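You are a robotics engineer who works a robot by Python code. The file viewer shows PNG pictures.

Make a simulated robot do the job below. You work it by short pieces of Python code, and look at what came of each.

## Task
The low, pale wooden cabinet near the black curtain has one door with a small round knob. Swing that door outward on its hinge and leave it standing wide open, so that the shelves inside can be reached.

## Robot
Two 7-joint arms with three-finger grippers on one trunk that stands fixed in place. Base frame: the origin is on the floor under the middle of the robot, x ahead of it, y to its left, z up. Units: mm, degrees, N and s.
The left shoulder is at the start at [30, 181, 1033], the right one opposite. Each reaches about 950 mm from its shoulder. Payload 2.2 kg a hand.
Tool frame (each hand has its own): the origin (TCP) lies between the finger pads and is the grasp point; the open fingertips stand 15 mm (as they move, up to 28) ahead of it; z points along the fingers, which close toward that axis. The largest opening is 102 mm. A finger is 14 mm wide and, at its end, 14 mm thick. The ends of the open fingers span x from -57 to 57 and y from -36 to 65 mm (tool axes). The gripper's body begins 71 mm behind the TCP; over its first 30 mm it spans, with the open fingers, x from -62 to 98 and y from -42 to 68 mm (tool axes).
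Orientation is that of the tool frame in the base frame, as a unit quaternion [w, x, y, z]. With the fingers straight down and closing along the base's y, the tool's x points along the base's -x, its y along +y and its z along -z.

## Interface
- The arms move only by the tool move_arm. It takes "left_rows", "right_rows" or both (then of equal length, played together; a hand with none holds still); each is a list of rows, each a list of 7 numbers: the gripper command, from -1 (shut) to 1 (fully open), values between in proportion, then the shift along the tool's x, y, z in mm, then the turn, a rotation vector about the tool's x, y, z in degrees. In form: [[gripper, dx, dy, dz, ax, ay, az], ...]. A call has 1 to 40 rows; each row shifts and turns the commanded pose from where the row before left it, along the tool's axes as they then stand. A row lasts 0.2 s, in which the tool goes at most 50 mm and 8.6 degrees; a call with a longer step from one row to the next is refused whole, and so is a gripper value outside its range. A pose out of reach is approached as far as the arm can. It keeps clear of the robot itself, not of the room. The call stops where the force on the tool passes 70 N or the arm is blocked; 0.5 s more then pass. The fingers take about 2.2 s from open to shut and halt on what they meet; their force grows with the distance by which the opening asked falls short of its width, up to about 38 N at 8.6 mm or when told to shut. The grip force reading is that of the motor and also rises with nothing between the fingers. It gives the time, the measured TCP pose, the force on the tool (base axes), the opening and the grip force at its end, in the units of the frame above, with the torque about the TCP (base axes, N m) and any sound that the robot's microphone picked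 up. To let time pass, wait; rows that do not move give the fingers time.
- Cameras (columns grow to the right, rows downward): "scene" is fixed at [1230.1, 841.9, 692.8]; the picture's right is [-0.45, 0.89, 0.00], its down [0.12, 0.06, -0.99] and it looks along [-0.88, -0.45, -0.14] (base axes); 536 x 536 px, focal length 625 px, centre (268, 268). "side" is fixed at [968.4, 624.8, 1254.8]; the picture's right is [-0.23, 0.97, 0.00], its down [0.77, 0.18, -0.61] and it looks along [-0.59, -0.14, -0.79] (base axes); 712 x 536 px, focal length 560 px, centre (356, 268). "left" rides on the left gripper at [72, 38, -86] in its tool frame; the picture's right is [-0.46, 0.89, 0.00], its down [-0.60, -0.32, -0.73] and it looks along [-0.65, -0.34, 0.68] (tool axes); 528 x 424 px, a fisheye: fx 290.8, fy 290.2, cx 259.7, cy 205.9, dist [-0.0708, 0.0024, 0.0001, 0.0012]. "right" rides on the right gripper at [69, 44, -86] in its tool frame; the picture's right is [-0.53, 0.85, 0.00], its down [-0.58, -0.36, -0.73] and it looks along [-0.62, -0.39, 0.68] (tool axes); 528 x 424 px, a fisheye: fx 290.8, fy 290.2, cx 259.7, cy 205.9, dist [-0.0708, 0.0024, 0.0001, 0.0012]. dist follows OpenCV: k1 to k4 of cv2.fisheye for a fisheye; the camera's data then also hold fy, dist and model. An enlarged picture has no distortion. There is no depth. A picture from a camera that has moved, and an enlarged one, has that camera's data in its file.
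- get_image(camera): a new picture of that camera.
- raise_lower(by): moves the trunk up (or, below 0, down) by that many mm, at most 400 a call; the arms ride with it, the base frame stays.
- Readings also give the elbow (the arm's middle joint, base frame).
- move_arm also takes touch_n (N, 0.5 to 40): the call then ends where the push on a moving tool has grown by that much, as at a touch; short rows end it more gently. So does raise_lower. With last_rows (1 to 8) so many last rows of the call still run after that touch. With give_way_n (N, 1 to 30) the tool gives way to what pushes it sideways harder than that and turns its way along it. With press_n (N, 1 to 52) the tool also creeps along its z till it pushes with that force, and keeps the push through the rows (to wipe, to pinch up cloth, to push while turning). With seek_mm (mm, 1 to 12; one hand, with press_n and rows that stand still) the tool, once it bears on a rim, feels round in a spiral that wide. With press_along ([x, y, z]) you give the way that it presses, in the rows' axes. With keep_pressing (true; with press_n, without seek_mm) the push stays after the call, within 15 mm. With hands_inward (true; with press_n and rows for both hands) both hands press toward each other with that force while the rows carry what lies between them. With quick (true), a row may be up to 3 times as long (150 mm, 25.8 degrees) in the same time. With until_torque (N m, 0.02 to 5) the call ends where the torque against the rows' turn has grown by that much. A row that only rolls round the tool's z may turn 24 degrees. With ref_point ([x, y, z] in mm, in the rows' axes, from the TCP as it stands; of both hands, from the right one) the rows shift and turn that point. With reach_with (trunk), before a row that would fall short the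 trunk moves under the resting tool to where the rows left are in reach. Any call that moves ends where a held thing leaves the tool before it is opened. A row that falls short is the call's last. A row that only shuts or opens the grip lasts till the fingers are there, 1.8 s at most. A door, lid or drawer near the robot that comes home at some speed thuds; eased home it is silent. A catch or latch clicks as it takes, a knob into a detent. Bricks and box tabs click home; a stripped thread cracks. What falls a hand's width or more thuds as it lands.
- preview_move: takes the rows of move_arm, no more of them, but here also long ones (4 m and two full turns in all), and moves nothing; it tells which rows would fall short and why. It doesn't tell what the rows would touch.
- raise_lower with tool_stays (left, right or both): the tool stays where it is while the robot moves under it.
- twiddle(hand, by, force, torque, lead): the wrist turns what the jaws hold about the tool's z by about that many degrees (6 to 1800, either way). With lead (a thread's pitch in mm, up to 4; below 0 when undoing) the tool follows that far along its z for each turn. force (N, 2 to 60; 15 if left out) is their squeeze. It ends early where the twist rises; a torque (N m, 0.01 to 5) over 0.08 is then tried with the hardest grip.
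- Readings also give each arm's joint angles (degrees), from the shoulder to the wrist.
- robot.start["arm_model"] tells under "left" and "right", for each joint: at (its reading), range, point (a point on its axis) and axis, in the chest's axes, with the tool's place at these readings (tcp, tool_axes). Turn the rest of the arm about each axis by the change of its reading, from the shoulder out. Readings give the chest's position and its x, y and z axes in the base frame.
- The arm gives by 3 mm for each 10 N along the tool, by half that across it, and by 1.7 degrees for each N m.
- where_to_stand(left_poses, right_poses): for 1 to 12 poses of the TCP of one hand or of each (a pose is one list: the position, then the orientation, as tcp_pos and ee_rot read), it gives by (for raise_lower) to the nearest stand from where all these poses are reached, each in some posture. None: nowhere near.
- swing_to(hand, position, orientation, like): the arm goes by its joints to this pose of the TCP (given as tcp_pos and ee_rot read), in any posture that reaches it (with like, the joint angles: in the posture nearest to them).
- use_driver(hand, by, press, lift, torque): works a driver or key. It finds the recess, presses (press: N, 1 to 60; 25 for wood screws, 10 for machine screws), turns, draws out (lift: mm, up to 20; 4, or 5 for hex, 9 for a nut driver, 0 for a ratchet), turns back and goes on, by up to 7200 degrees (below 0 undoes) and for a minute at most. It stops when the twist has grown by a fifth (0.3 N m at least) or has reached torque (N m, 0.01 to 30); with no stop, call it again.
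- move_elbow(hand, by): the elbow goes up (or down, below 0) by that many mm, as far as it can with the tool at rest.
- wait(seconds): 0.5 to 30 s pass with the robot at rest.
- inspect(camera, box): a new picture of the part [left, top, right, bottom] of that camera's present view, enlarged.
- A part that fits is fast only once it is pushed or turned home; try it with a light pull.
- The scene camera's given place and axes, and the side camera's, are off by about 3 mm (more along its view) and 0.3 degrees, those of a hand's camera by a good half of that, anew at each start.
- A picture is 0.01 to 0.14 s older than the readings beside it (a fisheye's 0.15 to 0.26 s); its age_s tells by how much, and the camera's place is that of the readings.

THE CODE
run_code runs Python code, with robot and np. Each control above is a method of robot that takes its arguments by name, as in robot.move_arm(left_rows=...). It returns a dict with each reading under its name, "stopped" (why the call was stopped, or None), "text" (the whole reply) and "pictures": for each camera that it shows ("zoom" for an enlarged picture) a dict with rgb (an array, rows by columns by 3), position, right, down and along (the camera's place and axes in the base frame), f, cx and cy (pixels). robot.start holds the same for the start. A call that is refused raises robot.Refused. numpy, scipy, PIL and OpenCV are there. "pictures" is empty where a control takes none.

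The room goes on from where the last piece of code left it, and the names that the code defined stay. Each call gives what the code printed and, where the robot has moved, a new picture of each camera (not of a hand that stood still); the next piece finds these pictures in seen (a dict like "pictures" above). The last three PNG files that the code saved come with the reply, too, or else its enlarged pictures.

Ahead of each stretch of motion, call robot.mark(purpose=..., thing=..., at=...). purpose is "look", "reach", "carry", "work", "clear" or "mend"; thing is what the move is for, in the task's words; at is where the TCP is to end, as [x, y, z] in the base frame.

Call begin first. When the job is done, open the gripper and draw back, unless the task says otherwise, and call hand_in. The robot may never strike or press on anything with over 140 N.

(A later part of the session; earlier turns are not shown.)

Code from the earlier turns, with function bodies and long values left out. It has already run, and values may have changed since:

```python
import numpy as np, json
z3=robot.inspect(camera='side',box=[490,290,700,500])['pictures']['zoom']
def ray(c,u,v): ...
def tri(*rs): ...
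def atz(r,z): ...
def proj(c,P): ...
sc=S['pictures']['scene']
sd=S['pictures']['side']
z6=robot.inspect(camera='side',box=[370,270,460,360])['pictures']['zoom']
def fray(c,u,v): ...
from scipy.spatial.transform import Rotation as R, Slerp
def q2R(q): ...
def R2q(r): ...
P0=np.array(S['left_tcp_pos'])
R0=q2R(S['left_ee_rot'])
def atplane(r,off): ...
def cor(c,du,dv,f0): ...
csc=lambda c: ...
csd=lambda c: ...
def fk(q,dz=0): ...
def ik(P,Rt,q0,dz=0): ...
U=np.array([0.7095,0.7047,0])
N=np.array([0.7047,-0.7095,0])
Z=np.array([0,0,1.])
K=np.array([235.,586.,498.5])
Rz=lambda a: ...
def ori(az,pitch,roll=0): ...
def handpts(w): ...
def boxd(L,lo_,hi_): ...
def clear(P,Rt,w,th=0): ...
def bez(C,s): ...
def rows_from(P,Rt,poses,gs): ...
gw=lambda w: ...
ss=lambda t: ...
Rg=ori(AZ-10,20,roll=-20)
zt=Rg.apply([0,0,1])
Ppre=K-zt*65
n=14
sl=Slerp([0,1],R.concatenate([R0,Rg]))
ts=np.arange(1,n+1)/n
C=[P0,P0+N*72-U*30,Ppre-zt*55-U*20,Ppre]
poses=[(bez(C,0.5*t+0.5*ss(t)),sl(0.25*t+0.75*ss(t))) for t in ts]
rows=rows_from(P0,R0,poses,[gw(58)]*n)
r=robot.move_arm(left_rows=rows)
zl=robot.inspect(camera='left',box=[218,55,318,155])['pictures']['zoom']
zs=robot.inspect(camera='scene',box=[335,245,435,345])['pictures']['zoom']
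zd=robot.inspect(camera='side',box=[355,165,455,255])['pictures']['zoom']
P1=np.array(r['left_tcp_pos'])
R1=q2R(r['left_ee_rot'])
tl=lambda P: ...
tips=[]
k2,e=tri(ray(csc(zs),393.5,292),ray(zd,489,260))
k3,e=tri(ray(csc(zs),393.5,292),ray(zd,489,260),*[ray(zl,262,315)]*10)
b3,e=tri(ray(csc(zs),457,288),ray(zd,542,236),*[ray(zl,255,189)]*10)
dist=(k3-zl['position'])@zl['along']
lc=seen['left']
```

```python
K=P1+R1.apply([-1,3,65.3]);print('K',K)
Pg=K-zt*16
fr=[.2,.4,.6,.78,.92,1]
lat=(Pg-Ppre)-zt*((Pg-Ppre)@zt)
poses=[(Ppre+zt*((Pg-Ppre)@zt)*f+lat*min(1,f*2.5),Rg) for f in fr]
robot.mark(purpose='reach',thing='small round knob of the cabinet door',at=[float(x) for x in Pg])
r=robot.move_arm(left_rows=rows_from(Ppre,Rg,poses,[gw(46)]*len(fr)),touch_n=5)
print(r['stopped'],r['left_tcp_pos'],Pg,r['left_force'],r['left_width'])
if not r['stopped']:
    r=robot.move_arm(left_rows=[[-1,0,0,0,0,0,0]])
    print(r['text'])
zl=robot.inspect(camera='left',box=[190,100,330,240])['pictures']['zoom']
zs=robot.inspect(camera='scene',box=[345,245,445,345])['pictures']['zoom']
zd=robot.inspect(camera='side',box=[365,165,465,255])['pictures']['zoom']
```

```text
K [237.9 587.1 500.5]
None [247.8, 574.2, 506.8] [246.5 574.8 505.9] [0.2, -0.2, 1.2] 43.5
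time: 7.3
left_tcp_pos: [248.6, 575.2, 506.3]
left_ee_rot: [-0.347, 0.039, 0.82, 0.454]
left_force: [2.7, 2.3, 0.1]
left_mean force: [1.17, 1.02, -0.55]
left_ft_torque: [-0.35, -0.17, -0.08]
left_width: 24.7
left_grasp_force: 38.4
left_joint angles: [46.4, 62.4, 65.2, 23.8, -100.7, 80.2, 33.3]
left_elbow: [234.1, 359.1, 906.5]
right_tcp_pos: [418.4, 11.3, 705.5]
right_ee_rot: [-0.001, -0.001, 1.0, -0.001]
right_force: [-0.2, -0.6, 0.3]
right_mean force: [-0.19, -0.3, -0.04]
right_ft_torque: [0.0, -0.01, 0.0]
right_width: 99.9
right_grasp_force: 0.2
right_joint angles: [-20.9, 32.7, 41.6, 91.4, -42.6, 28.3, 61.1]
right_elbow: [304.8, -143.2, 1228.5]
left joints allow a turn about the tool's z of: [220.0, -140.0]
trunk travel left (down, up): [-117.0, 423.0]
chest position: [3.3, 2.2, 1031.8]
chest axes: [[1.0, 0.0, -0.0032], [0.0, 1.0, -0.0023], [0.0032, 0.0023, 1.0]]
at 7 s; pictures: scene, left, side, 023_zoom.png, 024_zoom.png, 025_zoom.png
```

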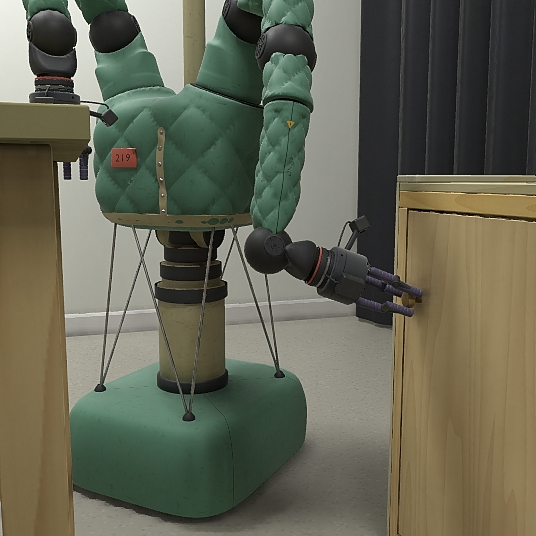

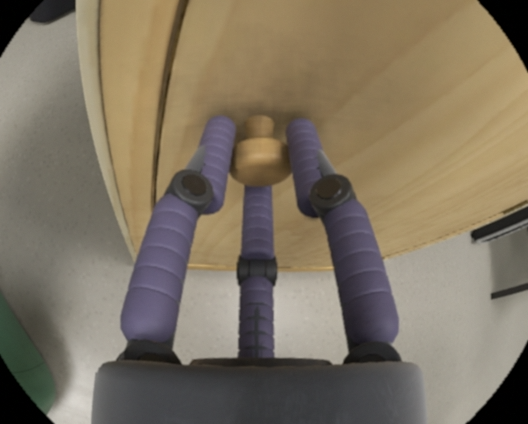

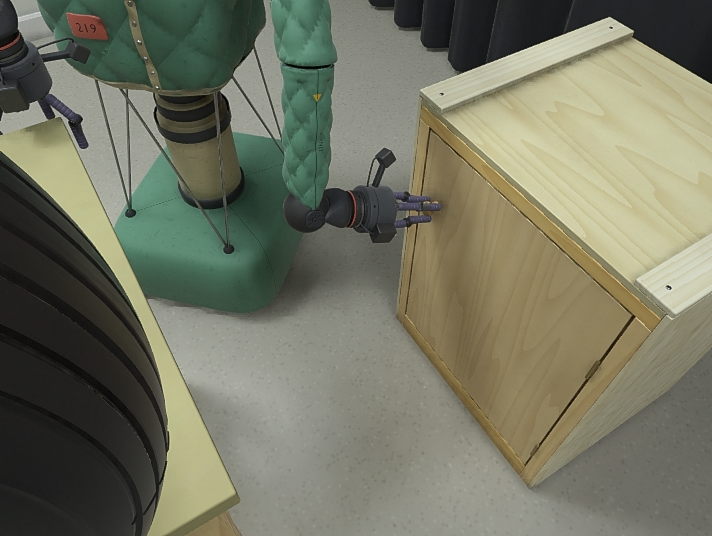

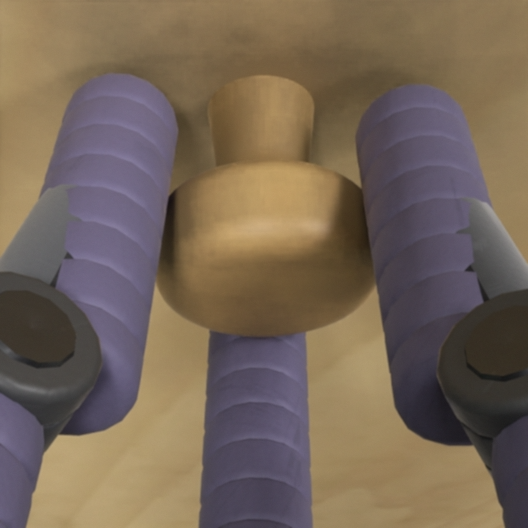

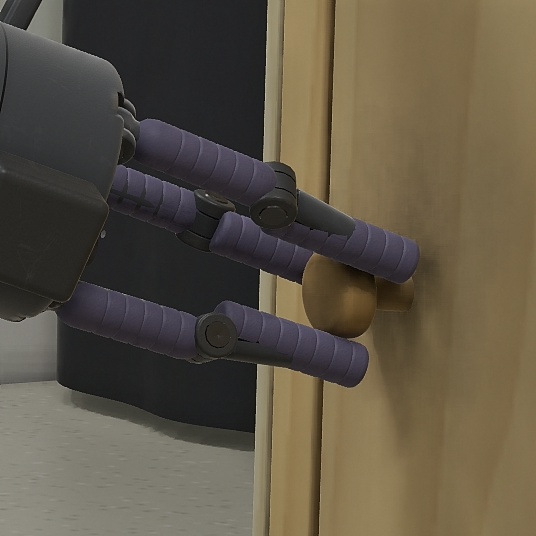

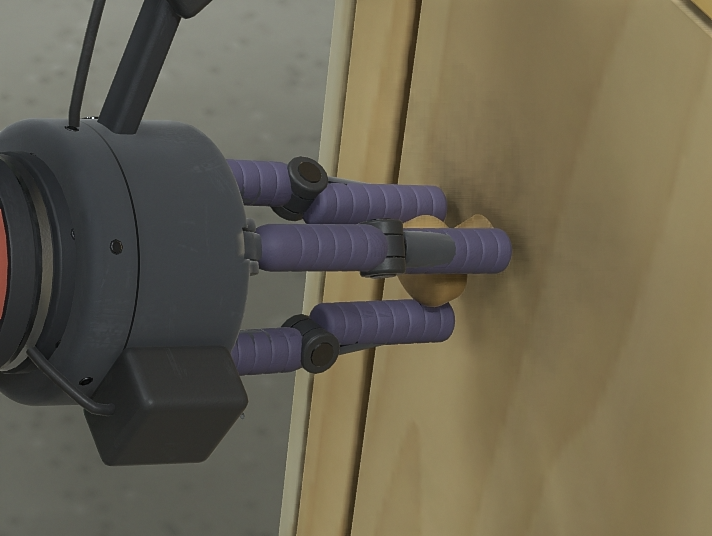

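```python
H=np.array([505.,880.,0]);O=H-U*441-N*3
def arc(P,Rt,ths): return [(H+Rz(t).apply(P-H),Rz(t)*Rt) for t in ths]
for T in (18,20,22,24,26):
    ths=np.linspace(0,T,13)[1:]
    poses=arc(Pg,Rg,ths);p,rr=poses[-1]
    poses.append((p-rr.apply([0,0,28]),rr))
    q=np.array(r['left_joint angles'])
    for p_,r_ in poses: q,e=ik(p_,r_,q)
    print(T,q,round(e,1),robot.preview_move(left_rows=rows_from(Pg,Rg,poses,[-1]*13))['text'])
```

```text
18 [ 32.   95.7  26.7   9.6 -73.1  97.6  19.9] 0.0 every row is in reach
20 [ 31.3 104.4  14.3   9.4 -71.6 100.3  17.3] 0.0 every row is in reach
22 [ 30.6 117.   -9.   17.7 -70.  102.2  16.2] 3.3 every row is in reach
24 [ 29.9 117.  -10.   17.7 -68.3 102.9  16.5] 14.8 left hand would fall short: row 12, 13 (row 12: joint 2 at its end (1 is at the shoulder); short by 7.0 mm and 1.0 degrees; the last pose is in reach with the trunk moved by -50.0 mm; with reach_with the robot looks for a place from which the rows are in reach)
26 [ 29.2 117.  -11.   17.7 -66.6 103.4  16.9] 26.6 left hand would fall short: row 11, 12, 13 (row 11: joint 2 at its end (1 is at the shoulder); short by 6.0 mm and 1.0 degrees; the last pose is in reach with the trunk moved by -100.0 mm; with reach_with the robot looks for a place from which the rows are in reach)
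at 7 s; pictures: scene, side
```

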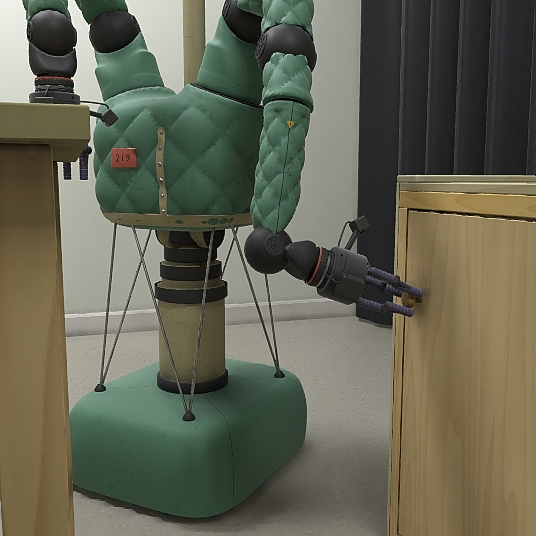

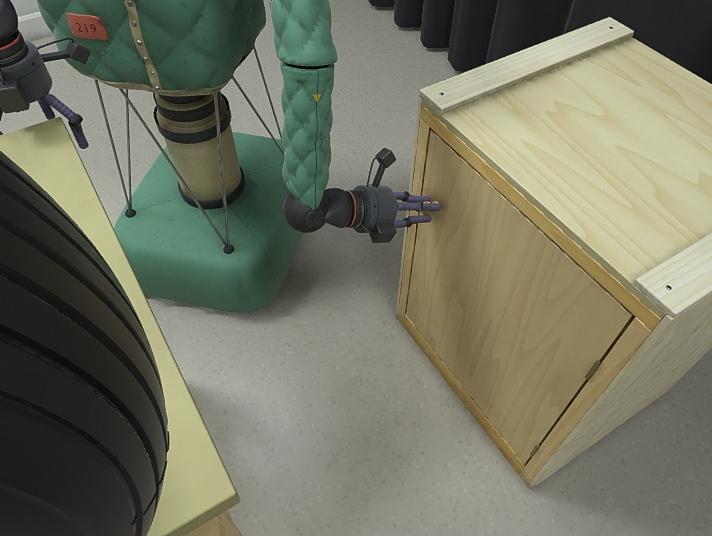

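```python
T1=19.5
ths=T1*ss(np.arange(1,17)/16)
poses=arc(Pg,Rg,ths);Pc,Rc=poses[-1]
robot.mark(purpose='work',thing='cabinet door, pulled outward by its knob',at=[float(x) for x in Pc])
r=robot.move_arm(left_rows=rows_from(Pg,Rg,poses,[-1]*len(poses)))
print(Pc,R2q(Rc));print(r['text'])
```

```text
[363.2 506.  505.9] [-0.42052873922240896, -0.10199695460322565, 0.8127771483712506, 0.3900583390022279]
time: 11.0
left_tcp_pos: [363.0, 505.9, 506.1]
left_ee_rot: [-0.42, -0.099, 0.814, 0.389]
left_force: [2.0, 6.6, -1.3]
left_ft_torque: [-0.13, -0.1, 0.1]
left_width: 24.7
left_grasp_force: 38.6
left_joint angles: [33.8, 94.2, 21.7, 19.5, -72.8, 95.6, 23.8]
left_elbow: [310.7, 314.1, 844.1]
right_tcp_pos: [418.4, 11.2, 705.6]
right_ee_rot: [-0.001, -0.001, 1.0, -0.001]
right_force: [0.0, 0.1, 0.5]
right_ft_torque: [0.02, 0.06, 0.0]
right_width: 99.9
right_grasp_force: 0.3
right_joint angles: [-20.9, 32.7, 41.7, 91.3, -42.8, 28.2, 61.3]
right_elbow: [304.8, -143.2, 1228.5]
left joints allow a turn about the tool's z of: [200.0, -150.0]
trunk travel left (down, up): [-117.0, 423.0]
chest position: [3.7, 1.7, 1032.2]
chest axes: [[1.0, 0.0001, -0.0037], [-0.0001, 1.0, -0.0021], [0.0037, 0.0021, 1.0]]
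at 11 s; pictures: scene, left, side
```

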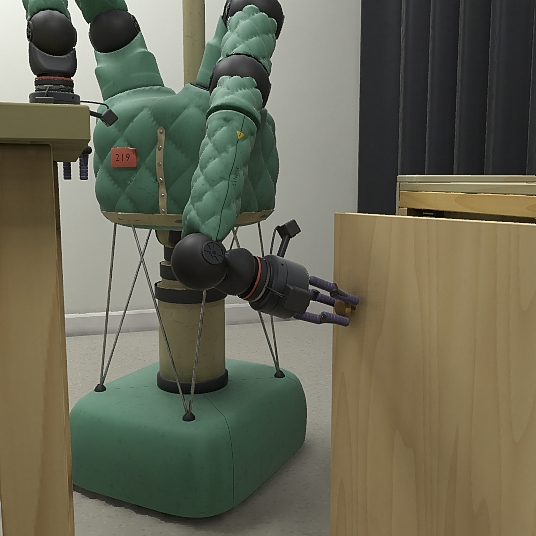

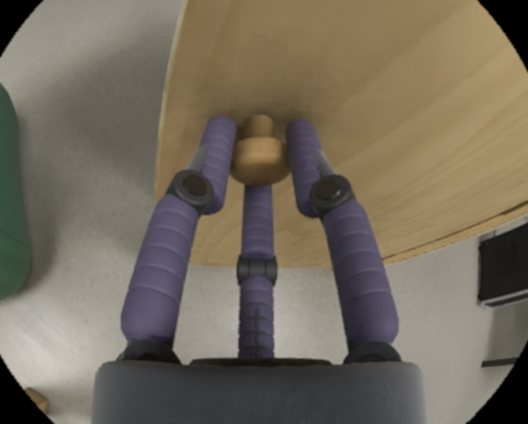

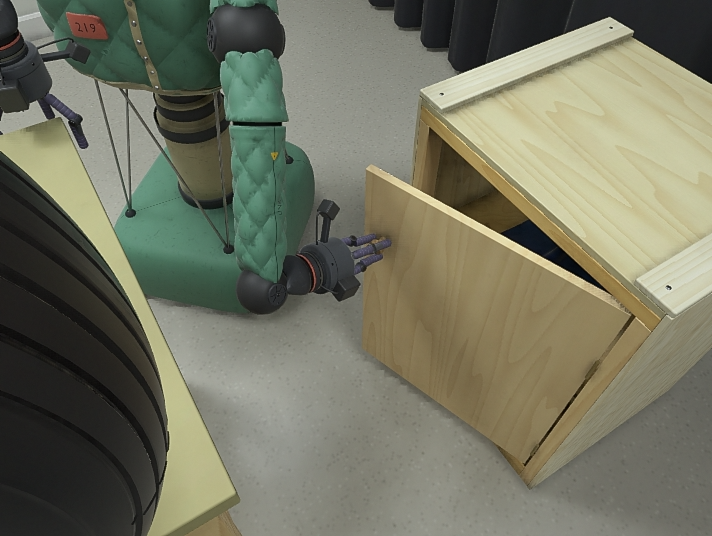

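```python
sd2=csd(sd);sc2=csc(sc)
e1,e=tri(ray(sc2,334,213),ray(sd2,366.5,169));print('edge top outer',e1,e,'r',np.linalg.norm((e1-H)[:2]),'ang',np.degrees(np.arctan2((e1-H)@N,-(e1-H)@U)))
e2=atz(ray(sd2,373.5,164.5),e1[2]);print('inner',e2,np.linalg.norm(e2-e1))
lc=seen['left']
for uv in ((478,304),(479,240),(482,364),(47,410)):
    p=atz(fray(lc,*uv),0);print(uv,p,np.linalg.norm(p-H))
# push poses: fingertip centre at radius rp, height zp, against the inner face
def pushpose(th,rp,zp,az,pitch,roll,gap=0):
    Rt=ori(az,pitch,roll)
    tip=H+Rz(th).apply(-U*rp-N*(22+13+gap))+Z*zp
    return tip-Rt.apply([0,0,23]),Rt
qc=np.array(r['left_joint angles'])
for az,pitch in ((30,65),(40,60),(60,65)):
  for roll in (60,90,120):
    p,rr=pushpose(T1,385,610,az,pitch,roll)
    q=qc.copy();sl=Slerp([0,1],R.concatenate([Rc,rr]))
    for t in np.linspace(0,1,8): q,e=ik(Pc*(1-t)+p*t,sl(t),q)
    print(az,pitch,roll,'turn',round(np.degrees((Rc.inv()*rr).magnitude())),p,clear(p,rr,0,T1),q,round(e,1))
for th in (90,95,100):
  for rp in (300,350,385):
    for pitch in (35,45,55):
        p,rr=pushpose(th,rp,610,35,pitch,90);q2,e=ik(p,rr,q);print(th,rp,pitch,p,q2,round(e,1))
```

```text
edge top outer [312.1 485.1 641. ] [0.5, 0.5] r 439.4958155251404 ang 19.160634252166833
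inner [298.8 494.2 641. ] 16.075727209107338
(478, 304) [1063.8 1550.9    0. ] 873.1125793363055
(479, 240) [ 832.4 1781.3    0. ] 958.9330442769393
(482, 364) [1391.3 1470.3    0. ] 1064.902630061529
(47, 410) [527.   66.8   0. ] 813.5199823249455
30 65 60 turn 178 [298.1 543.4 630.8] [ 42.3   2.4  16.   92.8 327.2] [  63.    -9.9   94.    56.8  -98.7   -5.5 -146.3] 0.1
30 65 90 turn 160 [298.1 543.4 630.8] [ 28.4   0.   16.   92.8 324.1] [ 63.    5.6  66.3  79.7 -28.5 -11.4 112.9] 0.0
30 65 120 turn 138 [298.1 543.4 630.8] [ 13.9  -0.8  16.   93.5 344.6] [ 63.    1.8  72.9  74.6 -35.2  -9.4  89.8] 0.0
40 60 60 turn 167 [297.7 540.9 629.9] [ 48.3   0.7   5.   92.2 324.8] [  58.9  -10.4   94.    60.7 -163.     8.5  -69.6] 21.0
40 60 90 turn 170 [297.7 540.9 629.9] [ 42.7   0.6  16.   91.9 314.2] [ 62.   -9.4  92.6  63.  -16.2 -11.7 110.9] 0.0
40 60 120 turn 148 [297.7 540.9 629.9] [ 24.7  -0.8  16.   92.7 327.7] [ 62.1 -10.2  94.   61.8 -17.1 -11.1  81.8] 0.0
60 65 60 turn 153 [301.7 539.8 630.8] [ 65.3  -4.4   5.   92.  324.2] [  55.5   24.7   35.7  103.1 -155.1   27.9  -54.6] 0.0
60 65 90 turn 178 [301.7 539.8 630.8] [ 65.3  -3.9   5.   91.8 300.1] [  55.5   27.8   30.4  106.5 -156.    28.9  -83.5] 0.0
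60 65 120 turn 158 [301.7 539.8 630.8] [ 52.9  -0.3  16.   92.5 299.2] [ 55.8  -9.4  94.   55.5 -83.3  10.9 171. ] 20.1
90 300 35 [676.1 631.7 623.2] [ 40.3  61.6  35.2  29.9  12.  -14.7  91.9] 0.0
90 300 45 [678.3 633.2 626.3] [ 39.3  61.9  35.9  21.3 -66.3   7.3 171. ] 0.0
90 300 55 [680.8 634.9 628.8] [ 38.4  69.   20.4  25.1 -30.   20.  135.4] 0.0
90 350 35 [711.4 596.2 623.2] [ 36.1  67.4  25.4  35.6  24.1 -17.2  82.1] 0.0
90 350 45 [713.5 597.7 626.3] [ 35.2  66.8  33.4  17.3 -64.3  11.3 171. ] 0.0
90 350 55 [716.  599.4 628.8] [ 34.4  75.   15.4  22.3 -33.8  23.4 141.1] 0.0
90 385 35 [736.  571.4 623.2] [ 33.2  72.2  18.9  37.1  32.4 -18.2  75.3] 0.0
90 385 45 [738.2 572.8 626.3] [ 32.4  71.4  29.2  15.6 -63.1  14.1 171. ] 0.0
90 385 55 [740.7 574.6 628.8] [ 31.8  81.7   8.8  20.1 -34.6  26.6 143.1] 0.0
95 300 35 [696.1 648.8 623.2] [ 40.3  70.5  21.5  31.5  15.5 -11.6  88.4] 0.0
95 300 45 [698.2 650.3 626.3] [ 39.3  73.   15.9  28.3 -54.5   8.2 159.1] 0.0
95 300 55 [700.8 652.1 628.8] [ 38.4  85.4   1.8  18.6 -21.5  27.8 126. ] 0.0
95 350 35 [734.3 616.6 623.2] [ 36.2  79.3   8.1  35.8  32.6 -12.7  73.2] 0.0
95 350 45 [736.4 618.1 626.3] [ 35.4  81.2   9.6  22.8 -49.1  13.3 155.3] 0.0
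95 350 55 [739.  619.8 628.8] [ 34.7  96.6 -11.4  17.7 -24.4  31.2 130.4] 8.9
95 385 35 [761.1 594.  623.2] [ 33.6  88.3  17.6   3.  -65.1  10.  171. ] 4.0
95 385 45 [763.2 595.5 626.3] [ 32.7  93.4  -3.5  18.7 -41.7  18.5 148.7] 0.1
95 385 55 [765.7 597.2 628.8] [ 32.3  97.3 -11.4  17.7 -27.9  30.8 135.1] 19.3
100 300 35 [714.6 667.7 623.2] [40.4 83.6  1.7 33.5 24.7 -7.1 79. ] 0.1
100 300 45 [716.7 669.2 626.3] [ 39.4  90.2  -2.2  19.3 -24.2  16.2 128.1] 0.1
100 300 55 [719.2 670.9 628.8] [ 38.7  95.3 -11.4  17.7 -18.8  30.2 122.8] 18.9
100 350 35 [755.4 638.9 623.2] [ 36.6 100.9 -10.8  17.9 -55.8   7.8 160.6] 0.7
100 350 45 [757.5 640.3 626.3] [ 35.8  98.6 -11.4  17.7 -29.7  19.  134.9] 14.2
100 350 55 [760.  642.1 628.8] [ 35.3  96.2 -11.4  17.7 -23.8  29.4 129.4] 34.7
100 385 35 [784.  618.7 623.2] [ 34.1 101.9 -11.4  17.7 -64.7   9.3 170.4] 14.0
100 385 45 [786.1 620.2 626.3] [ 33.5  99.1 -11.4  17.7 -35.5  19.  141.7] 27.2
100 385 55 [788.6 621.9 628.8] [ 33.   96.8 -11.4  17.7 -27.   28.8 133.8] 47.3
at 11 s; pictures: none, as the robot has not moved
```

```python
T1m=19.5
def pushpose(th,rp,zp,az,pitch,roll,gap=0):
    Rt=ori(az,pitch,roll)
    tip=H+Rz(th).apply(-U*rp-N*(19+13+gap))+Z*zp
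    return tip-Rt.apply([0,0,23]),Rt
for az,pitch in ((30,60),(45,55),(50,45),(45,65)):
  for roll in (-60,-90,-120):
    p,rr=pushpose(T1,350,612,az,pitch,roll,gap=20)
    q=qc.copy();sl=Slerp([0,1],R.concatenate([Rc,rr]))
    for t in np.linspace(0,1,10): q,e=ik(Pc*(1-t)+p*t,sl(t),q)
    print(az,pitch,roll,'turn',round(np.degrees((Rc.inv()*rr).magnitude())),p,clear(p,rr,0,T1),q,round(e,1))
```

```text
30 60 -60 turn 97 [296.4 581.4 631.9] [  9.2  19.6   0.  103.3 394.6] [ 66.9  -6.7  94.   50.8 -89.  -10.9 -38.5] 0.0
30 60 -90 turn 87 [296.4 581.4 631.9] [-13.6  17.2   8.  104.4 409.8] [ 66.9  -6.7  94.   50.8 -89.  -10.9  -8.5] 0.0
30 60 -120 turn 84 [296.4 581.4 631.9] [-36.   16.3   8.  105.  419.7] [ 66.9  -6.7  94.   50.8 -89.  -10.9  21.5] 0.0
45 55 -60 turn 85 [297.1 577.8 630.8] [  6.8  15.1  13.  102.8 384. ] [  60.1   -7.4   94.    55.9 -163.    12.2   54.2] 28.1
45 55 -90 turn 79 [297.1 577.8 630.8] [-19.4  11.6  13.  104.4 404.1] [  60.1   -7.4   94.    55.9 -163.    12.2   84.2] 28.1
45 55 -120 turn 82 [297.1 577.8 630.8] [-29.2  14.1  13.  103.8 404.9] [  60.1   -7.4   94.    55.9 -163.    12.2  114.2] 28.1
50 45 -60 turn 81 [295.9 574.7 628.3] [ -0.9  12.9  13.  102.4 377.3] [  57.4   -4.4   94.    60.1 -163.    30.    61.5] 42.5
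50 45 -90 turn 79 [295.9 574.7 628.3] [-33.1   9.1  13.  104.5 393.1] [  57.4   -4.4   94.    60.1 -163.    30.    91.5] 42.5
50 45 -120 turn 86 [295.9 574.7 628.3] [-18.6  11.9  13.  102.8 393.1] [  57.4   -4.4   94.    60.1 -163.    30.   121.5] 42.5
45 65 -60 turn 85 [299.5 580.3 632.8] [ 10.7  14.4  13.  103.2 384.1] [  61.9   -4.1   87.2   57.2 -151.8    1.9   41.3] 0.0
45 65 -90 turn 77 [299.5 580.3 632.8] [ -8.6  11.5  13.  104.4 404.2] [  61.9   -5.1   89.3   55.3 -132.8    1.2   52.2] 0.0
45 65 -120 turn 78 [299.5 580.3 632.8] [-27.5  13.6  13.  104.6 405. ] [  61.9   -5.6   90.3   54.3 -112.8    1.    62.3] 0.0
at 11 s; pictures: none, as the robot has not moved
```

```python
from scipy.interpolate import CubicSpline
D=lambda rr_,nn,zz,th=T1:H+Rz(th).apply(-U*rr_+N*nn)+Z*zz
Pp,Rp=pushpose(T1,378,607,40,80,-65,gap=16)
print('turn',np.degrees((Rc.inv()*Rp).magnitude()),Pp)
ztc=Rc.apply([0,0,1])
W=[Pc,Pc-ztc*27,D(404,70,580),D(394,45,670),D(386,-10,697),D(380,-44,672),Pp]
def spl(W,n,ease=0.7):
    W=np.array(W);s=np.r_[0,np.cumsum(np.linalg.norm(np.diff(W,axis=0),axis=1))];cs=CubicSpline(s/s[-1],W,bc_type='natural')
    t=np.arange(1,n+1)/n;f=(1-ease)*t+ease*ss(t);return cs(f),f
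ps,f=spl(W,19)
sl=Slerp([0,1],R.concatenate([Rc,Rp]))
hop=[(p,sl(float(0.6*np.clip((x-.04)/.82,0,1)+0.4*ss((x-.04)/.82)))) for p,x in zip(ps,f)]
ws=[44 if x<0.2 else 0 for x in f]
q=qc.copy()
for i,((p,rr),w) in enumerate(zip(hop,ws)):
    q,e=ik(p,rr,q);print(p,w,clear(p,rr,max(0,min(44,44-9*(i-6))),T1),q,round(e,1))
def push_at(th):
    s=np.clip((th-T1)/(95-T1),0,1.1)
    return pushpose(th,378-48*s,607,40+6*s,80-36*s,-65)
print('push')
pl=[]
for th in np.linspace(T1,95,14):
    p,rr=push_at(th);pl.append((p,rr));q,e=ik(p,rr,q);print(round(th),p,clear(p,rr,0,th),q,round(e,1))
print(robot.preview_move(left_rows=rows_from(Pc,Rc,hop+pl,[-1]*33))['text'])
rw=np.array(rows_from(Pc,Rc,hop,ws));print(np.linalg.norm(rw[:,1:4],axis=1),np.linalg.norm(rw[:,4:],axis=1))
```

```text
turn 87.49442350001561 [294.8 557.6 629.7]
[369.3 501.6 507.7] 44 [137.7  10.6  16.    2.2  92.9] [ 33.2  99.   17.1  17.4 -72.5  96.9  21.9] 0.0
[377.7 495.6 511. ] 44 [148.   20.6  16.    4.6  83.2] [ 32.2  98.4  17.4  17.7 -71.9  96.9  21.6] 0.0
[386.2 489.5 517.8] 44 [158.3  30.2  16.   11.1  75.1] [ 31.   92.5  22.3  21.  -71.2  94.4  22.5] 0.0
[391.8 485.4 530.7] 44 [165.4  36.2  16.   18.7  72.1] [ 30.   83.5  28.9  26.9 -70.9  90.4  23.9] 0.0
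[393.9 484.  549.8] 44 [168.3  37.6  16.   31.6  76.3] [ 29.2  72.8  35.6  34.8 -71.3  85.   24.8] 0.0
[393.3 485.  573.2] 0 [168.2  35.5  16.   45.1  87.7] [ 28.8  61.4  41.4  43.6 -72.5  78.6  24.8] 0.0
[392.1 487.3 597.7] 0 [167.5  32.5  16.   61.1 104.9] [ 28.8  50.4  45.9  52.4 -74.4  71.4  23.4] 0.0
[390.4 490.6 621.3] 0 [166.4  31.5  16.   80.3 127.7] [ 29.4  40.1  48.9  60.8 -76.5  63.5  20.6] 0.0
[386.5 495.5 643.4] 0 [162.1  29.7  16.  100.6 157.4] [ 31.1  30.8  50.5  68.8 -78.7  55.   16.4] 0.0
[378.6 502.5 663.7] 0 [146.3  24.6  16.  119.4 194.2] [ 33.8  22.6  50.8  76.1 -80.5  46.   10.7] 0.0
[365.1 512.1 681.6] 0 [129.4  21.6  16.  136.7 237.4] [ 37.9  16.   49.6  82.9 -81.1  36.7   3.3] 0.0
[347.8 523.5 694. ] 0 [112.2  24.   16.  150.2 283.3] [ 42.9  12.3  46.3  88.9 -79.8  27.8  -6.2] 0.0
[329.8 535.7 697.2] 0 [ 93.6  24.5   8.  153.5 319.5] [ 48.2  12.7  40.5  94.1 -76.4  19.8 -17.3] 0.0
[313.9 547.1 689.8] 0 [ 72.1  17.3   8.  147.6 346.2] [ 53.2  17.1  32.3  98.9 -71.3  13.2 -28.9] 0.0
[302.8 555.2 676.3] 0 [ 50.8  10.3   8.  136.8 365.3] [ 56.9  24.1  22.1 103.7 -65.    8.5 -40.2] 0.0
[297.2 558.6 661.6] 0 [ 35.3  12.6   8.  124.2 371.9] [ 58.1  24.6  24.9 101.  -67.3   7.6 -39. ] 0.0
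[295.3 558.9 648. ] 0 [ 21.7  14.5   8.  112.  373.4] [ 58.7  24.4  29.1  97.5 -69.8   7.2 -37. ] 0.0
[294.9 558.3 637.1] 0 [ 10.7  13.4  13.  101.8 373.3] [ 58.9  24.1  32.5  94.5 -71.7   7.  -35.3] 0.0
[294.8 557.6 629.7] 0 [  3.3   8.6  13.   94.8 372.9] [ 59.1  24.1  34.8  92.5 -72.8   6.9 -34.3] 0.0
push
20 [309.2 550.7 629.7] [  8.2  -1.6   8.   89.6 357.8] [ 57.1  24.3  35.4  91.5 -72.3   7.8 -33. ] 0.0
25 [343.7 535.6 629.4] [ 34.6  -1.1   8.   89.6 323.3] [ 52.9  18.8  47.9  82.6 -76.9   8.8 -24.7] 0.0
31 [379.2 524.3 629.2] [ 64.6  -0.6   8.   89.7 290.7] [ 49.   16.3  56.2  74.9 -79.8  10.1 -18.2] 0.0
37 [415.1 516.7 628.8] [ 93.8  -0.8   0.   89.9 260.3] [ 45.3  16.1  61.5  67.8 -81.9  11.6 -13.1] 0.0
43 [451.3 513.  628.5] [120.9  -1.2   0.   90.3 232.4] [ 42.2  17.8  64.3  61.2 -83.3  13.1  -9.2] 0.0
49 [487.1 512.9 628. ] [145.5  -1.6   0.   90.8 207.2] [ 39.5  20.9  65.   55.  -84.3  14.5  -6.2] 0.0
54 [522.4 516.6 627.6] [167.2  -1.9   0.   91.5 185. ] [ 37.4  25.3  64.1  49.2 -84.9  15.8  -4.3] 0.0
60 [556.8 523.8 627. ] [185.9  -2.1   0.   92.2 165.9] [ 35.8  30.5  61.7  43.8 -85.2  16.9  -3.2] 0.0
66 [589.8 534.4 626.5] [201.4  -2.2   0.   93.2 150.1] [ 34.6  36.5  57.9  38.8 -85.   17.8  -3. ] 0.0
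72 [621.2 548.2 625.9] [213.7  -2.3   0.   94.3 137.6] [ 33.9  43.2  52.7  34.3 -84.5  18.4  -3.6] 0.0
78 [650.6 564.9 625.2] [222.5  -2.3   0.   95.5 128.6] [ 33.6  50.6  46.1  30.2 -83.4  18.9  -5. ] 0.0
83 [677.9 584.5 624.5] [227.9  -2.2   0.   96.8 122.9] [ 33.6  59.   37.7  26.7 -81.6  19.1  -7.6] 0.0
89 [702.7 606.5 623.8] [230.   -2.1   0.   98.3 120.5] [ 33.9  69.   26.4  23.9 -78.3  19.2 -11.7] 0.0
95 [724.9 630.7 623. ] [228.7  -1.9   0.  100.  121.5] [ 34.4  83.    9.   21.8 -71.3  19.5 -20.1] 0.0
every row is in reach
[ 7.7 10.9 12.5 14.6 19.2 23.5 24.6 23.9 23.  22.9 24.3 24.2 22.  20.9
 19.3 16.1 13.7 11.   7.5] [0.  0.9 3.  4.2 5.5 6.7 7.8 8.6 9.  9.  8.6 7.8 6.7 5.4 4.1 0.2 0.  0.
 0. ]
at 11 s; pictures: scene, side
```

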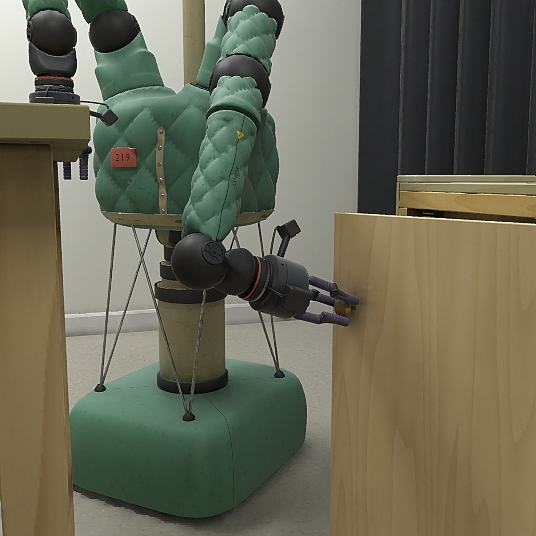

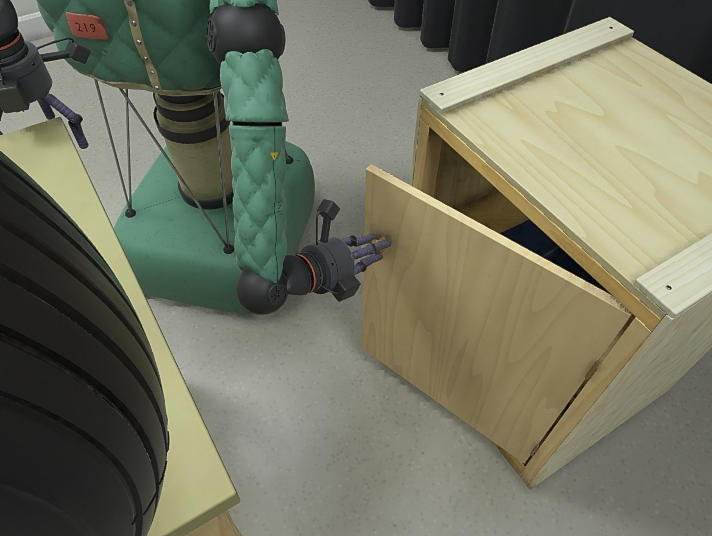

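```python
def push_at(th,gap=0):
    s=np.clip((th-T1)/(95-T1),0,1.1)
    return pushpose(th,398-70*s,609,36+10*s,78-34*s,-48-12*s,gap)
Pp,Rp=push_at(T1,gap=18)
print('turn',np.degrees((Rc.inv()*Rp).magnitude()),Pp)
W=[Pc,Pc-ztc*28,D(408,70,580),D(406,48,670),D(404,-10,699),D(403,-48,672),Pp]
ps,f=spl(W,20)
sl=Slerp([0,1],R.concatenate([Rc,Rp]))
hop=[(p,sl(float(0.85*np.clip((x-.05)/.88,0,1)+0.15*ss((x-.05)/.88)))) for p,x in zip(ps,f)]
ws=[46 if x<0.17 else 0 for x in f]
q=qc.copy()
for i,((p,rr),w) in enumerate(zip(hop,ws)):
    q,e=ik(p,rr,q);print(p,w,clear(p,rr,max(0,min(44,44-9*(i-6))),T1),q,round(e,1))
rw=np.array(rows_from(Pc,Rc,hop,ws));print(np.linalg.norm(rw[:,1:4],axis=1),np.linalg.norm(rw[:,4:],axis=1))
robot.mark(purpose='clear',thing='small round knob of the cabinet door',at=[float(x) for x in Pc])
r=robot.move_arm(left_rows=[[gw(46),0,0,0,0,0,0]])
print(r['text'])
```

```text
turn 99.67132252346077 [283.5 540.2 631.5]
[369.1 501.9 507.6] 46 [137.4  10.3  16.    2.1  93.2] [ 33.3  98.9  17.2  17.4 -72.6  96.9  21.9] 0.0
[377.1 496.1 510.6] 46 [147.2  20.1  16.    4.4  83.4] [ 32.4 100.4  15.4  16.7 -72.   97.8  21.2] 0.0
[385.5 490.  516.4] 46 [157.7  29.2  16.   10.3  74.7] [ 31.1  93.9  21.1  20.6 -71.8  95.   22. ] 0.0
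[391.2 485.2 527.6] 46 [165.6  35.1  16.   16.9  70.3] [ 29.9  85.3  27.7  26.6 -72.   91.1  23.1] 0.0
[393.2 482.5 544.7] 0 [169.8  36.8  16.   28.5  71.9] [ 29.   75.3  34.2  34.2 -72.9  86.3  23.8] 0.0
[392.3 481.8 566.3] 0 [171.   35.   16.   41.1  79.6] [ 28.3  64.8  40.   42.6 -74.6  81.   23.9] 0.0
[390.5 482.2 590. ] 0 [170.8  32.   16.   54.2  91.8] [ 27.9  54.7  44.5  51.2 -76.9  75.3  22.9] 0.0
[388.8 483.2 613.2] 0 [168.3  31.6  16.   72.4 107.5] [ 27.9  45.3  47.7  59.3 -79.6  69.3  20.8] 0.0
[385.8 485.2 635.4] 0 [166.2  31.5  16.   92.9 128. ] [ 28.4  36.4  49.9  67.  -82.7  62.8  17.9] 0.0
[379.8 489.  656. ] 0 [161.9  28.8  16.  112.5 154.7] [ 29.9  28.1  51.2  74.5 -85.9  55.9  14.2] 0.0
[368.9 495.2 674.6] 0 [153.8  25.8  16.  130.5 188.3] [ 32.4  20.4  51.6  81.6 -89.4  48.4   9.6] 0.0
[352.9 503.7 689.8] 0 [141.1  26.1  16.  146.3 228.1] [ 36.3  13.8  51.1  87.9 -92.9  40.4   4.3] 0.0
[334.3 513.4 698.4] 0 [122.9  26.5   8.  154.6 270.1] [ 41.2   9.3  49.8  92.8 -96.1  32.1  -1.7] 0.0
[315.6 522.9 697.8] 0 [101.1  24.9   8.  154.3 305.7] [ 46.6   7.4  48.1  95.8 -99.   24.   -7.8] 0.0
[299.6 531.1 688.9] 0 [ 80.2  17.8   8.  147.6 330.5] [  51.8    8.2   46.    97.1 -101.5   16.7  -13.4] 0.0
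[288.8 536.7 675.7] 0 [ 65.9  15.6   8.  137.4 349.1] [  55.9   11.1   42.9   97.6 -103.1   10.8  -18.5] 0.0
[284.  539.4 661.7] 0 [ 47.2  16.2   0.  125.6 360.2] [  58.6   15.6   38.5   98.5 -103.8    6.5  -22.8] 0.0
[282.9 540.2 648.9] 0 [ 33.3  17.1   0.  114.1 363.5] [  59.7   17.7   38.5   96.9 -104.8    4.9  -23.8] 0.0
[283.1 540.3 638.6] 0 [ 24.3  16.9   0.  104.6 363.4] [  59.9   17.6   41.6   93.9 -105.8    4.8  -22.9] 0.0
[283.5 540.2 631.5] 0 [ 18.5  15.6   5.   98.  363.1] [  60.    17.7   43.6   91.9 -106.4    4.8  -22.4] 0.0
[ 7.3 10.3 11.9 13.4 17.4 21.7 23.7 23.3 22.4 21.8 22.5 23.7 22.6 21.
 20.1 18.  15.  12.8 10.3  7.1] [0.  0.  3.7 4.7 5.5 6.3 7.  7.6 8.  8.2 8.2 8.  7.6 7.  6.3 5.4 4.6 1.7
 0.  0. ]
time: 12.1
left_tcp_pos: [363.2, 505.4, 506.5]
left_ee_rot: [-0.421, -0.099, 0.814, 0.389]
left_force: [-0.1, 1.2, 0.5]
left_mean force: [-0.02, 0.35, -1.12]
left_ft_torque: [-0.02, 0.0, -0.02]
left_width: 44.4
left_grasp_force: 0.0
left_joint angles: [33.8, 94.5, 21.5, 19.4, -72.8, 95.7, 23.5]
left_elbow: [310.3, 316.1, 848.3]
right_tcp_pos: [418.3, 11.1, 705.4]
right_ee_rot: [-0.001, -0.001, 1.0, -0.001]
right_force: [0.7, -0.2, -0.4]
right_mean force: [0.16, -0.12, 0.0]
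right_ft_torque: [0.02, 0.02, -0.02]
right_width: 99.9
right_grasp_force: 0.1
right_joint angles: [-21.0, 32.9, 41.7, 91.2, -42.8, 28.3, 61.3]
right_elbow: [304.8, -143.2, 1228.5]
left joints allow a turn about the tool's z of: [200.0, -150.0]
trunk travel left (down, up): [-117.0, 423.0]
chest position: [2.5, 1.0, 1032.3]
chest axes: [[1.0, 0.0, -0.0033], [0.0, 1.0, -0.0014], [0.0033, 0.0014, 1.0]]
at 12 s; pictures: scene, left, side
```

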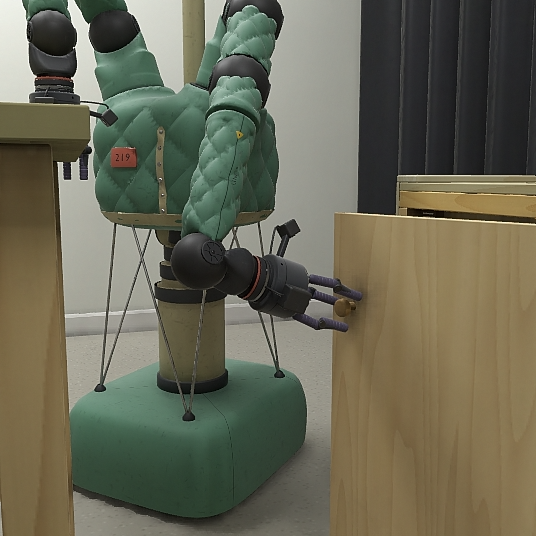

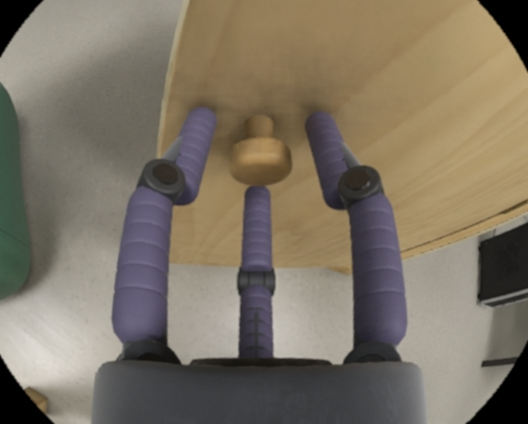

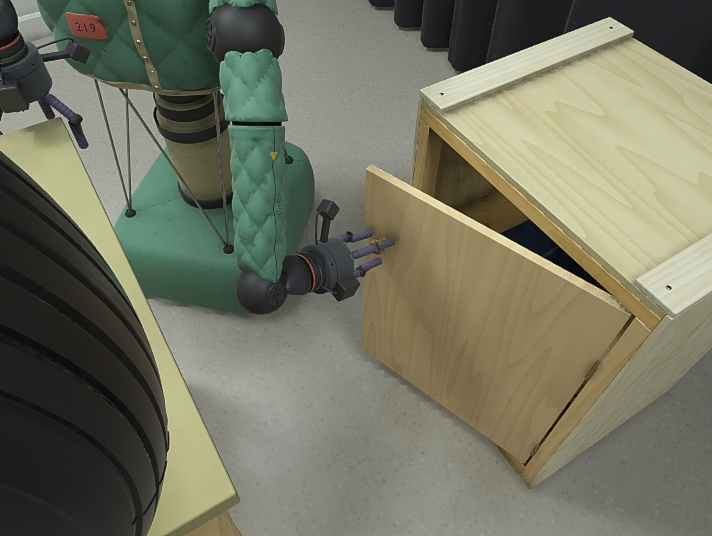

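```python
W=[Pc,Pc-ztc*16,Pc-ztc*33+Z*1,D(408,74,580),D(406,50,670),D(404,-10,700),D(403,-49,673),Pp]
ps,f=spl(W,20)
hop=[(p,sl(float(0.85*np.clip((x-.05)/.88,0,1)+0.15*ss((x-.05)/.88)))) for p,x in zip(ps,f)]
ws=[46 if x<0.2 else 0 for x in f]
cl=np.array([clear(p,rr,max(0,min(44,44-9*(i-6))),T1) for i,(p,rr) in enumerate(hop)]);print(cl.T)
rows=rows_from(Pc,Rc,hop,[gw(w) for w in ws])
pv=robot.preview_move(left_rows=rows)['text'];print(pv)
if 'every row' in pv:
    robot.mark(purpose='reach',thing='inner face of the cabinet door, near its top edge',at=[float(x) for x in Pp])
    r=robot.move_arm(left_rows=rows)
    print(Pp,R2q(Rp));print(r['text'])
    robot.inspect(camera='side',box=[320,70,500,230])
```

```text
[[136.7 146.3 158.7 169.  174.2 175.3 174.3 171.1 168.4 163.7 155.1 142.
  123.4 101.2  79.7  64.9  47.6  33.5  24.3  18.5]
 [  9.6  19.2  30.2  38.7  41.5  39.5  35.7  34.7  33.9  30.7  27.3  27.3
   27.5  25.9  19.   17.   17.1  17.7  17.2  15.6]
 [ 16.   16.   16.   16.   16.   16.   16.   16.   16.   16.   16.   16.
    8.    8.    8.    8.    0.    0.    0.    5. ]
 [  2.8   5.5  11.   18.8  29.8  44.9  56.8  74.1  94.2 113.5 131.4 147.2
  155.5 155.4 148.8 138.6 126.6 114.8 104.9  98. ]
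 [ 93.9  84.3  73.7  66.9  67.4  75.3  88.3 104.6 125.8 152.9 187.1 227.2
  269.7 305.8 331.1 350.  361.1 364.  363.6 363.1]]
every row is in reach
[283.5 540.2 631.5] [0.03745965105035024, 0.5416554453946922, 0.8340762428226693, 0.09758572731851307]
time: 16.6
left_tcp_pos: [282.7, 538.7, 631.3]
left_ee_rot: [0.038, 0.542, 0.834, 0.097]
left_force: [0.4, -0.4, -0.2]
left_ft_torque: [-0.02, -0.01, 0.01]
left_width: 0.2
left_grasp_force: 38.2
left_joint angles: [59.9, 15.2, 46.1, 91.0, -99.4, 4.6, -29.4]
left_elbow: [146.1, 451.4, 1187.5]
right_tcp_pos: [418.3, 11.1, 705.5]
right_ee_rot: [-0.001, -0.001, 1.0, -0.001]
right_force: [0.0, -0.7, -0.5]
right_ft_torque: [0.01, -0.02, 0.02]
right_width: 99.9
right_grasp_force: 0.1
right_joint angles: [-20.8, 32.9, 41.6, 91.2, -42.7, 28.3, 61.1]
right_elbow: [304.8, -143.2, 1228.5]
left joints allow a turn about the tool's z of: [190.0, -290.0]
trunk travel left (down, up): [-117.0, 423.0]
chest position: [3.5, 1.8, 1030.4]
chest axes: [[1.0, 0.0001, -0.0025], [-0.0001, 1.0, -0.0019], [0.0025, 0.0019, 1.0]]
at 17 s; pictures: scene, left, side, 041_zoom.png
```

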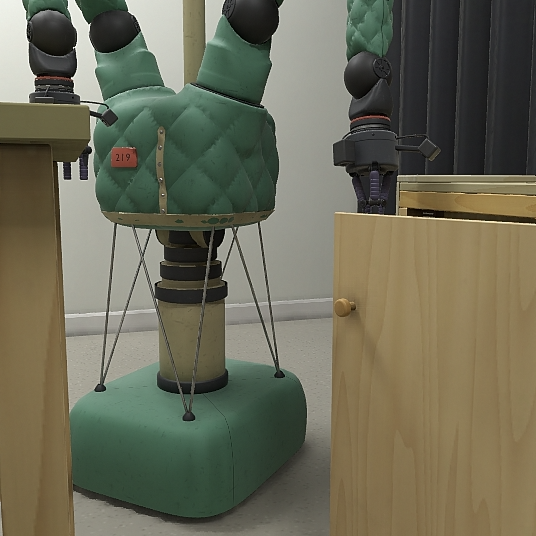

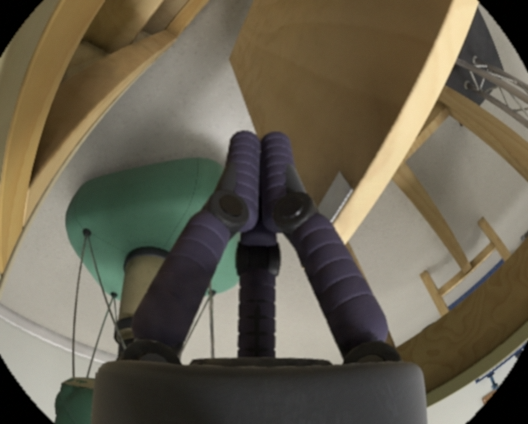

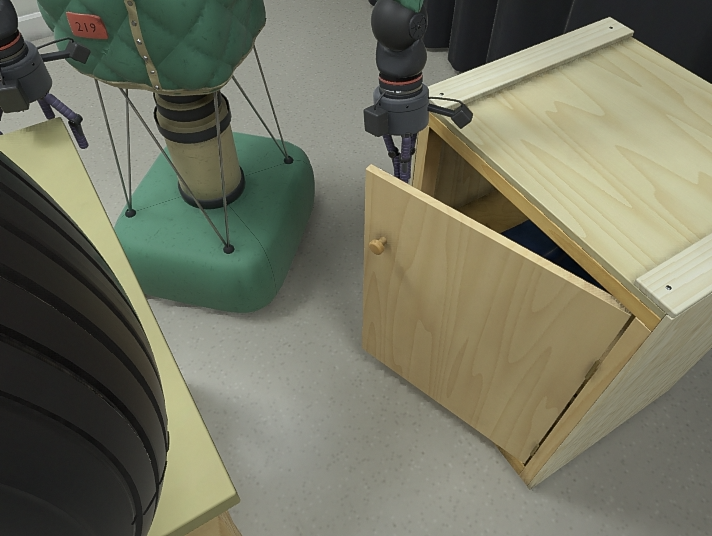

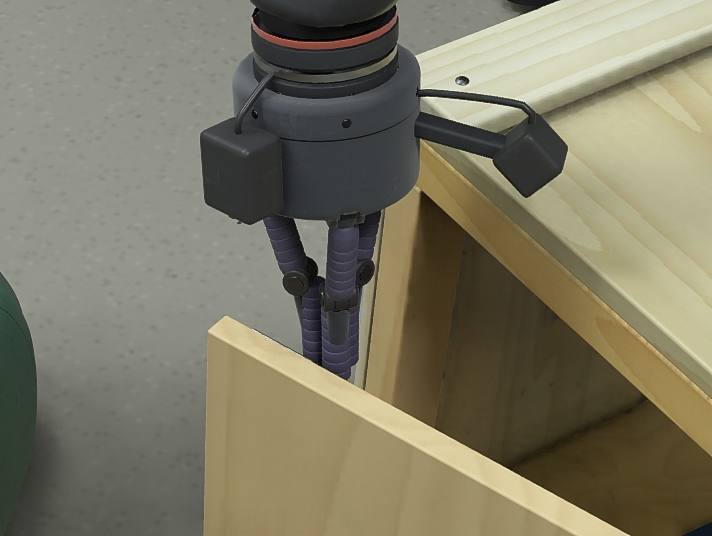

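```python
T2=80
t=np.arange(1,31)/30
th0=T1-np.degrees(18/398)
ths=th0+(T2-th0)*(0.15*t+0.85*ss(t))
poses=[push_at(max(th,T1),gap=max(0,np.radians(T1-th)*398)) for th in ths]
rows=rows_from(Pp,Rp,poses,[-1]*len(poses))
print(np.linalg.norm(np.array(rows)[:,1:4],axis=1))
pv=robot.preview_move(left_rows=rows)['text'];print(pv)
if 'every row' in pv:
    Pc,Rc=poses[-1]
    robot.mark(purpose='work',thing='cabinet door, pushed wide open from its inner face',at=[float(x) for x in Pc])
    r=robot.move_arm(left_rows=rows)
    print(Pc,R2q(Rc));print(r['text'])
```

```text
[ 3.4  5.7  7.9  9.8 11.5 13.1 14.4 15.6 16.7 17.5 18.2 18.6 19.  19.1
 19.1 19.  18.7 18.2 17.6 16.9 16.1 15.1 14.  12.8 11.4 10.   8.4  6.7
  4.8  2.9]
every row is in reach
[663.4 570.9 626.8] [0.12472060853240804, 0.3858984973272468, 0.8592474000525329, 0.31180286251226347]
time: 23.8
left_tcp_pos: [663.7, 568.9, 628.5]
left_ee_rot: [0.127, 0.387, 0.859, 0.311]
left_force: [-0.5, -0.4, 1.8]
left_ft_torque: [0.01, -0.01, 0.03]
left_width: 0.2
left_grasp_force: 37.8
left_joint angles: [33.3, 51.4, 43.1, 32.1, -88.1, 18.2, -8.4]
left_elbow: [306.0, 371.8, 1029.3]
right_tcp_pos: [419.3, 10.9, 707.3]
right_ee_rot: [-0.001, -0.001, 1.0, -0.001]
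right_force: [-0.2, 0.6, -0.2]
right_ft_torque: [-0.01, -0.01, 0.0]
right_width: 99.9
right_grasp_force: 0.1
right_joint angles: [-20.9, 32.8, 41.7, 91.3, -42.8, 28.2, 61.3]
right_elbow: [304.8, -143.2, 1228.5]
left joints allow a turn about the tool's z of: [190.0, -210.0]
trunk travel left (down, up): [-117.0, 423.0]
chest position: [3.4, 0.9, 1032.3]
chest axes: [[1.0, 0.0, -0.0034], [0.0, 1.0, -0.0017], [0.0034, 0.0017, 1.0]]
at 24 s; pictures: scene, left, side
```

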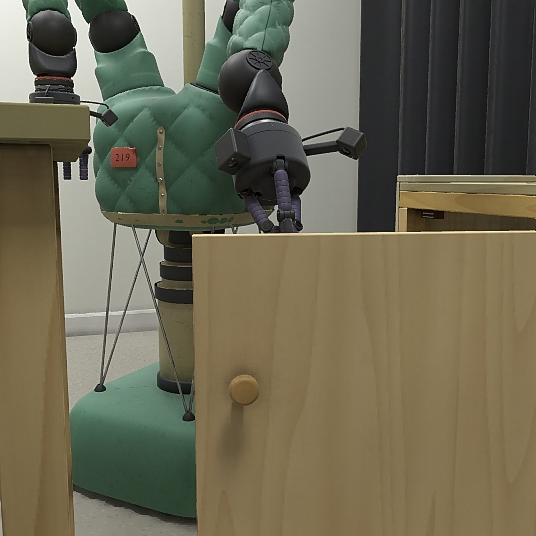

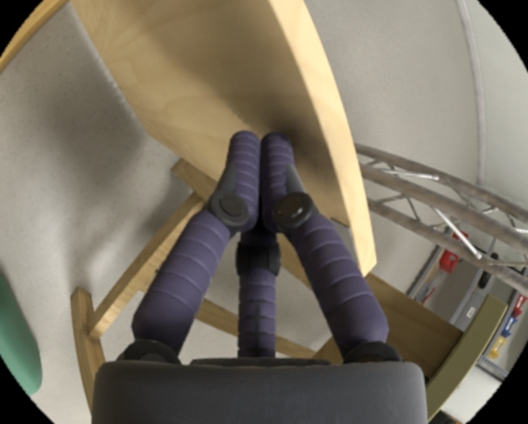

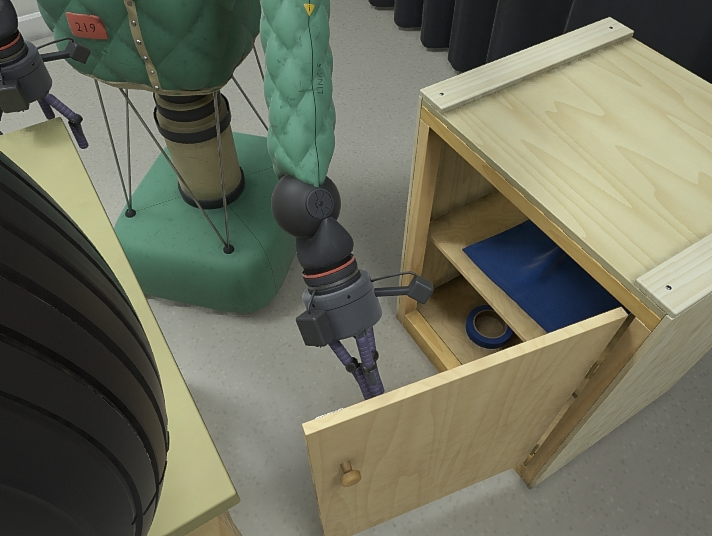

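```python
ang=lambda p:np.degrees(np.arctan2((p-H)@N,-(p-H)@U))
e1,e=tri(ray(sc2,193,236),ray(sd2,304,433));print(e1,e,ang(e1))
T3=96
t=np.arange(1,11)/10
ths=T2+(T3-T2)*(0.6*t+0.4*ss(t))
poses=[push_at(th) for th in ths]
rows=rows_from(Pc,Rc,poses,[-1]*len(poses))
pv=robot.preview_move(left_rows=rows)['text'];print(pv)
if 'every row' in pv:
    Pc,Rc=poses[-1]
    robot.mark(purpose='work',thing='cabinet door, pushed wide open from its inner face',at=[float(x) for x in Pc])
    r=robot.move_arm(left_rows=rows,touch_n=7)
    print(Pc,R2q(Rc));print(r['text'])
```

```text
[750.6 514.6 641. ] [1.8, 1.8] 79.09705544379999
every row is in reach
[726.7 636.5 624.8] [0.14780897157587283, 0.3420815577472152, 0.8529195592528525, 0.36559669201846107]
time: 28.8
left_tcp_pos: [727.0, 634.1, 626.7]
left_ee_rot: [0.148, 0.343, 0.853, 0.365]
left_force: [-0.3, -0.2, -1.0]
left_ft_torque: [0.0, 0.05, -0.02]
left_width: 0.2
left_grasp_force: 37.9
left_joint angles: [34.4, 80.0, 10.5, 23.8, -75.2, 19.0, -20.9]
left_elbow: [336.5, 376.0, 954.9]
right_tcp_pos: [419.3, 10.9, 707.3]
right_ee_rot: [-0.001, -0.001, 1.0, -0.001]
right_force: [0.3, 0.6, 1.2]
right_ft_torque: [0.02, 0.02, 0.01]
right_width: 99.9
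right_grasp_force: 0.0
right_joint angles: [-20.9, 32.8, 41.7, 91.3, -42.8, 28.2, 61.3]
right_elbow: [304.8, -143.2, 1228.5]
left joints allow a turn about the tool's z of: [160.0, -210.0]
trunk travel left (down, up): [-117.0, 423.0]
chest position: [3.7, 1.1, 1032.3]
chest axes: [[1.0, 0.0, -0.0036], [0.0, 1.0, -0.0018], [0.0036, 0.0018, 1.0]]
at 29 s; pictures: scene, left, side
```

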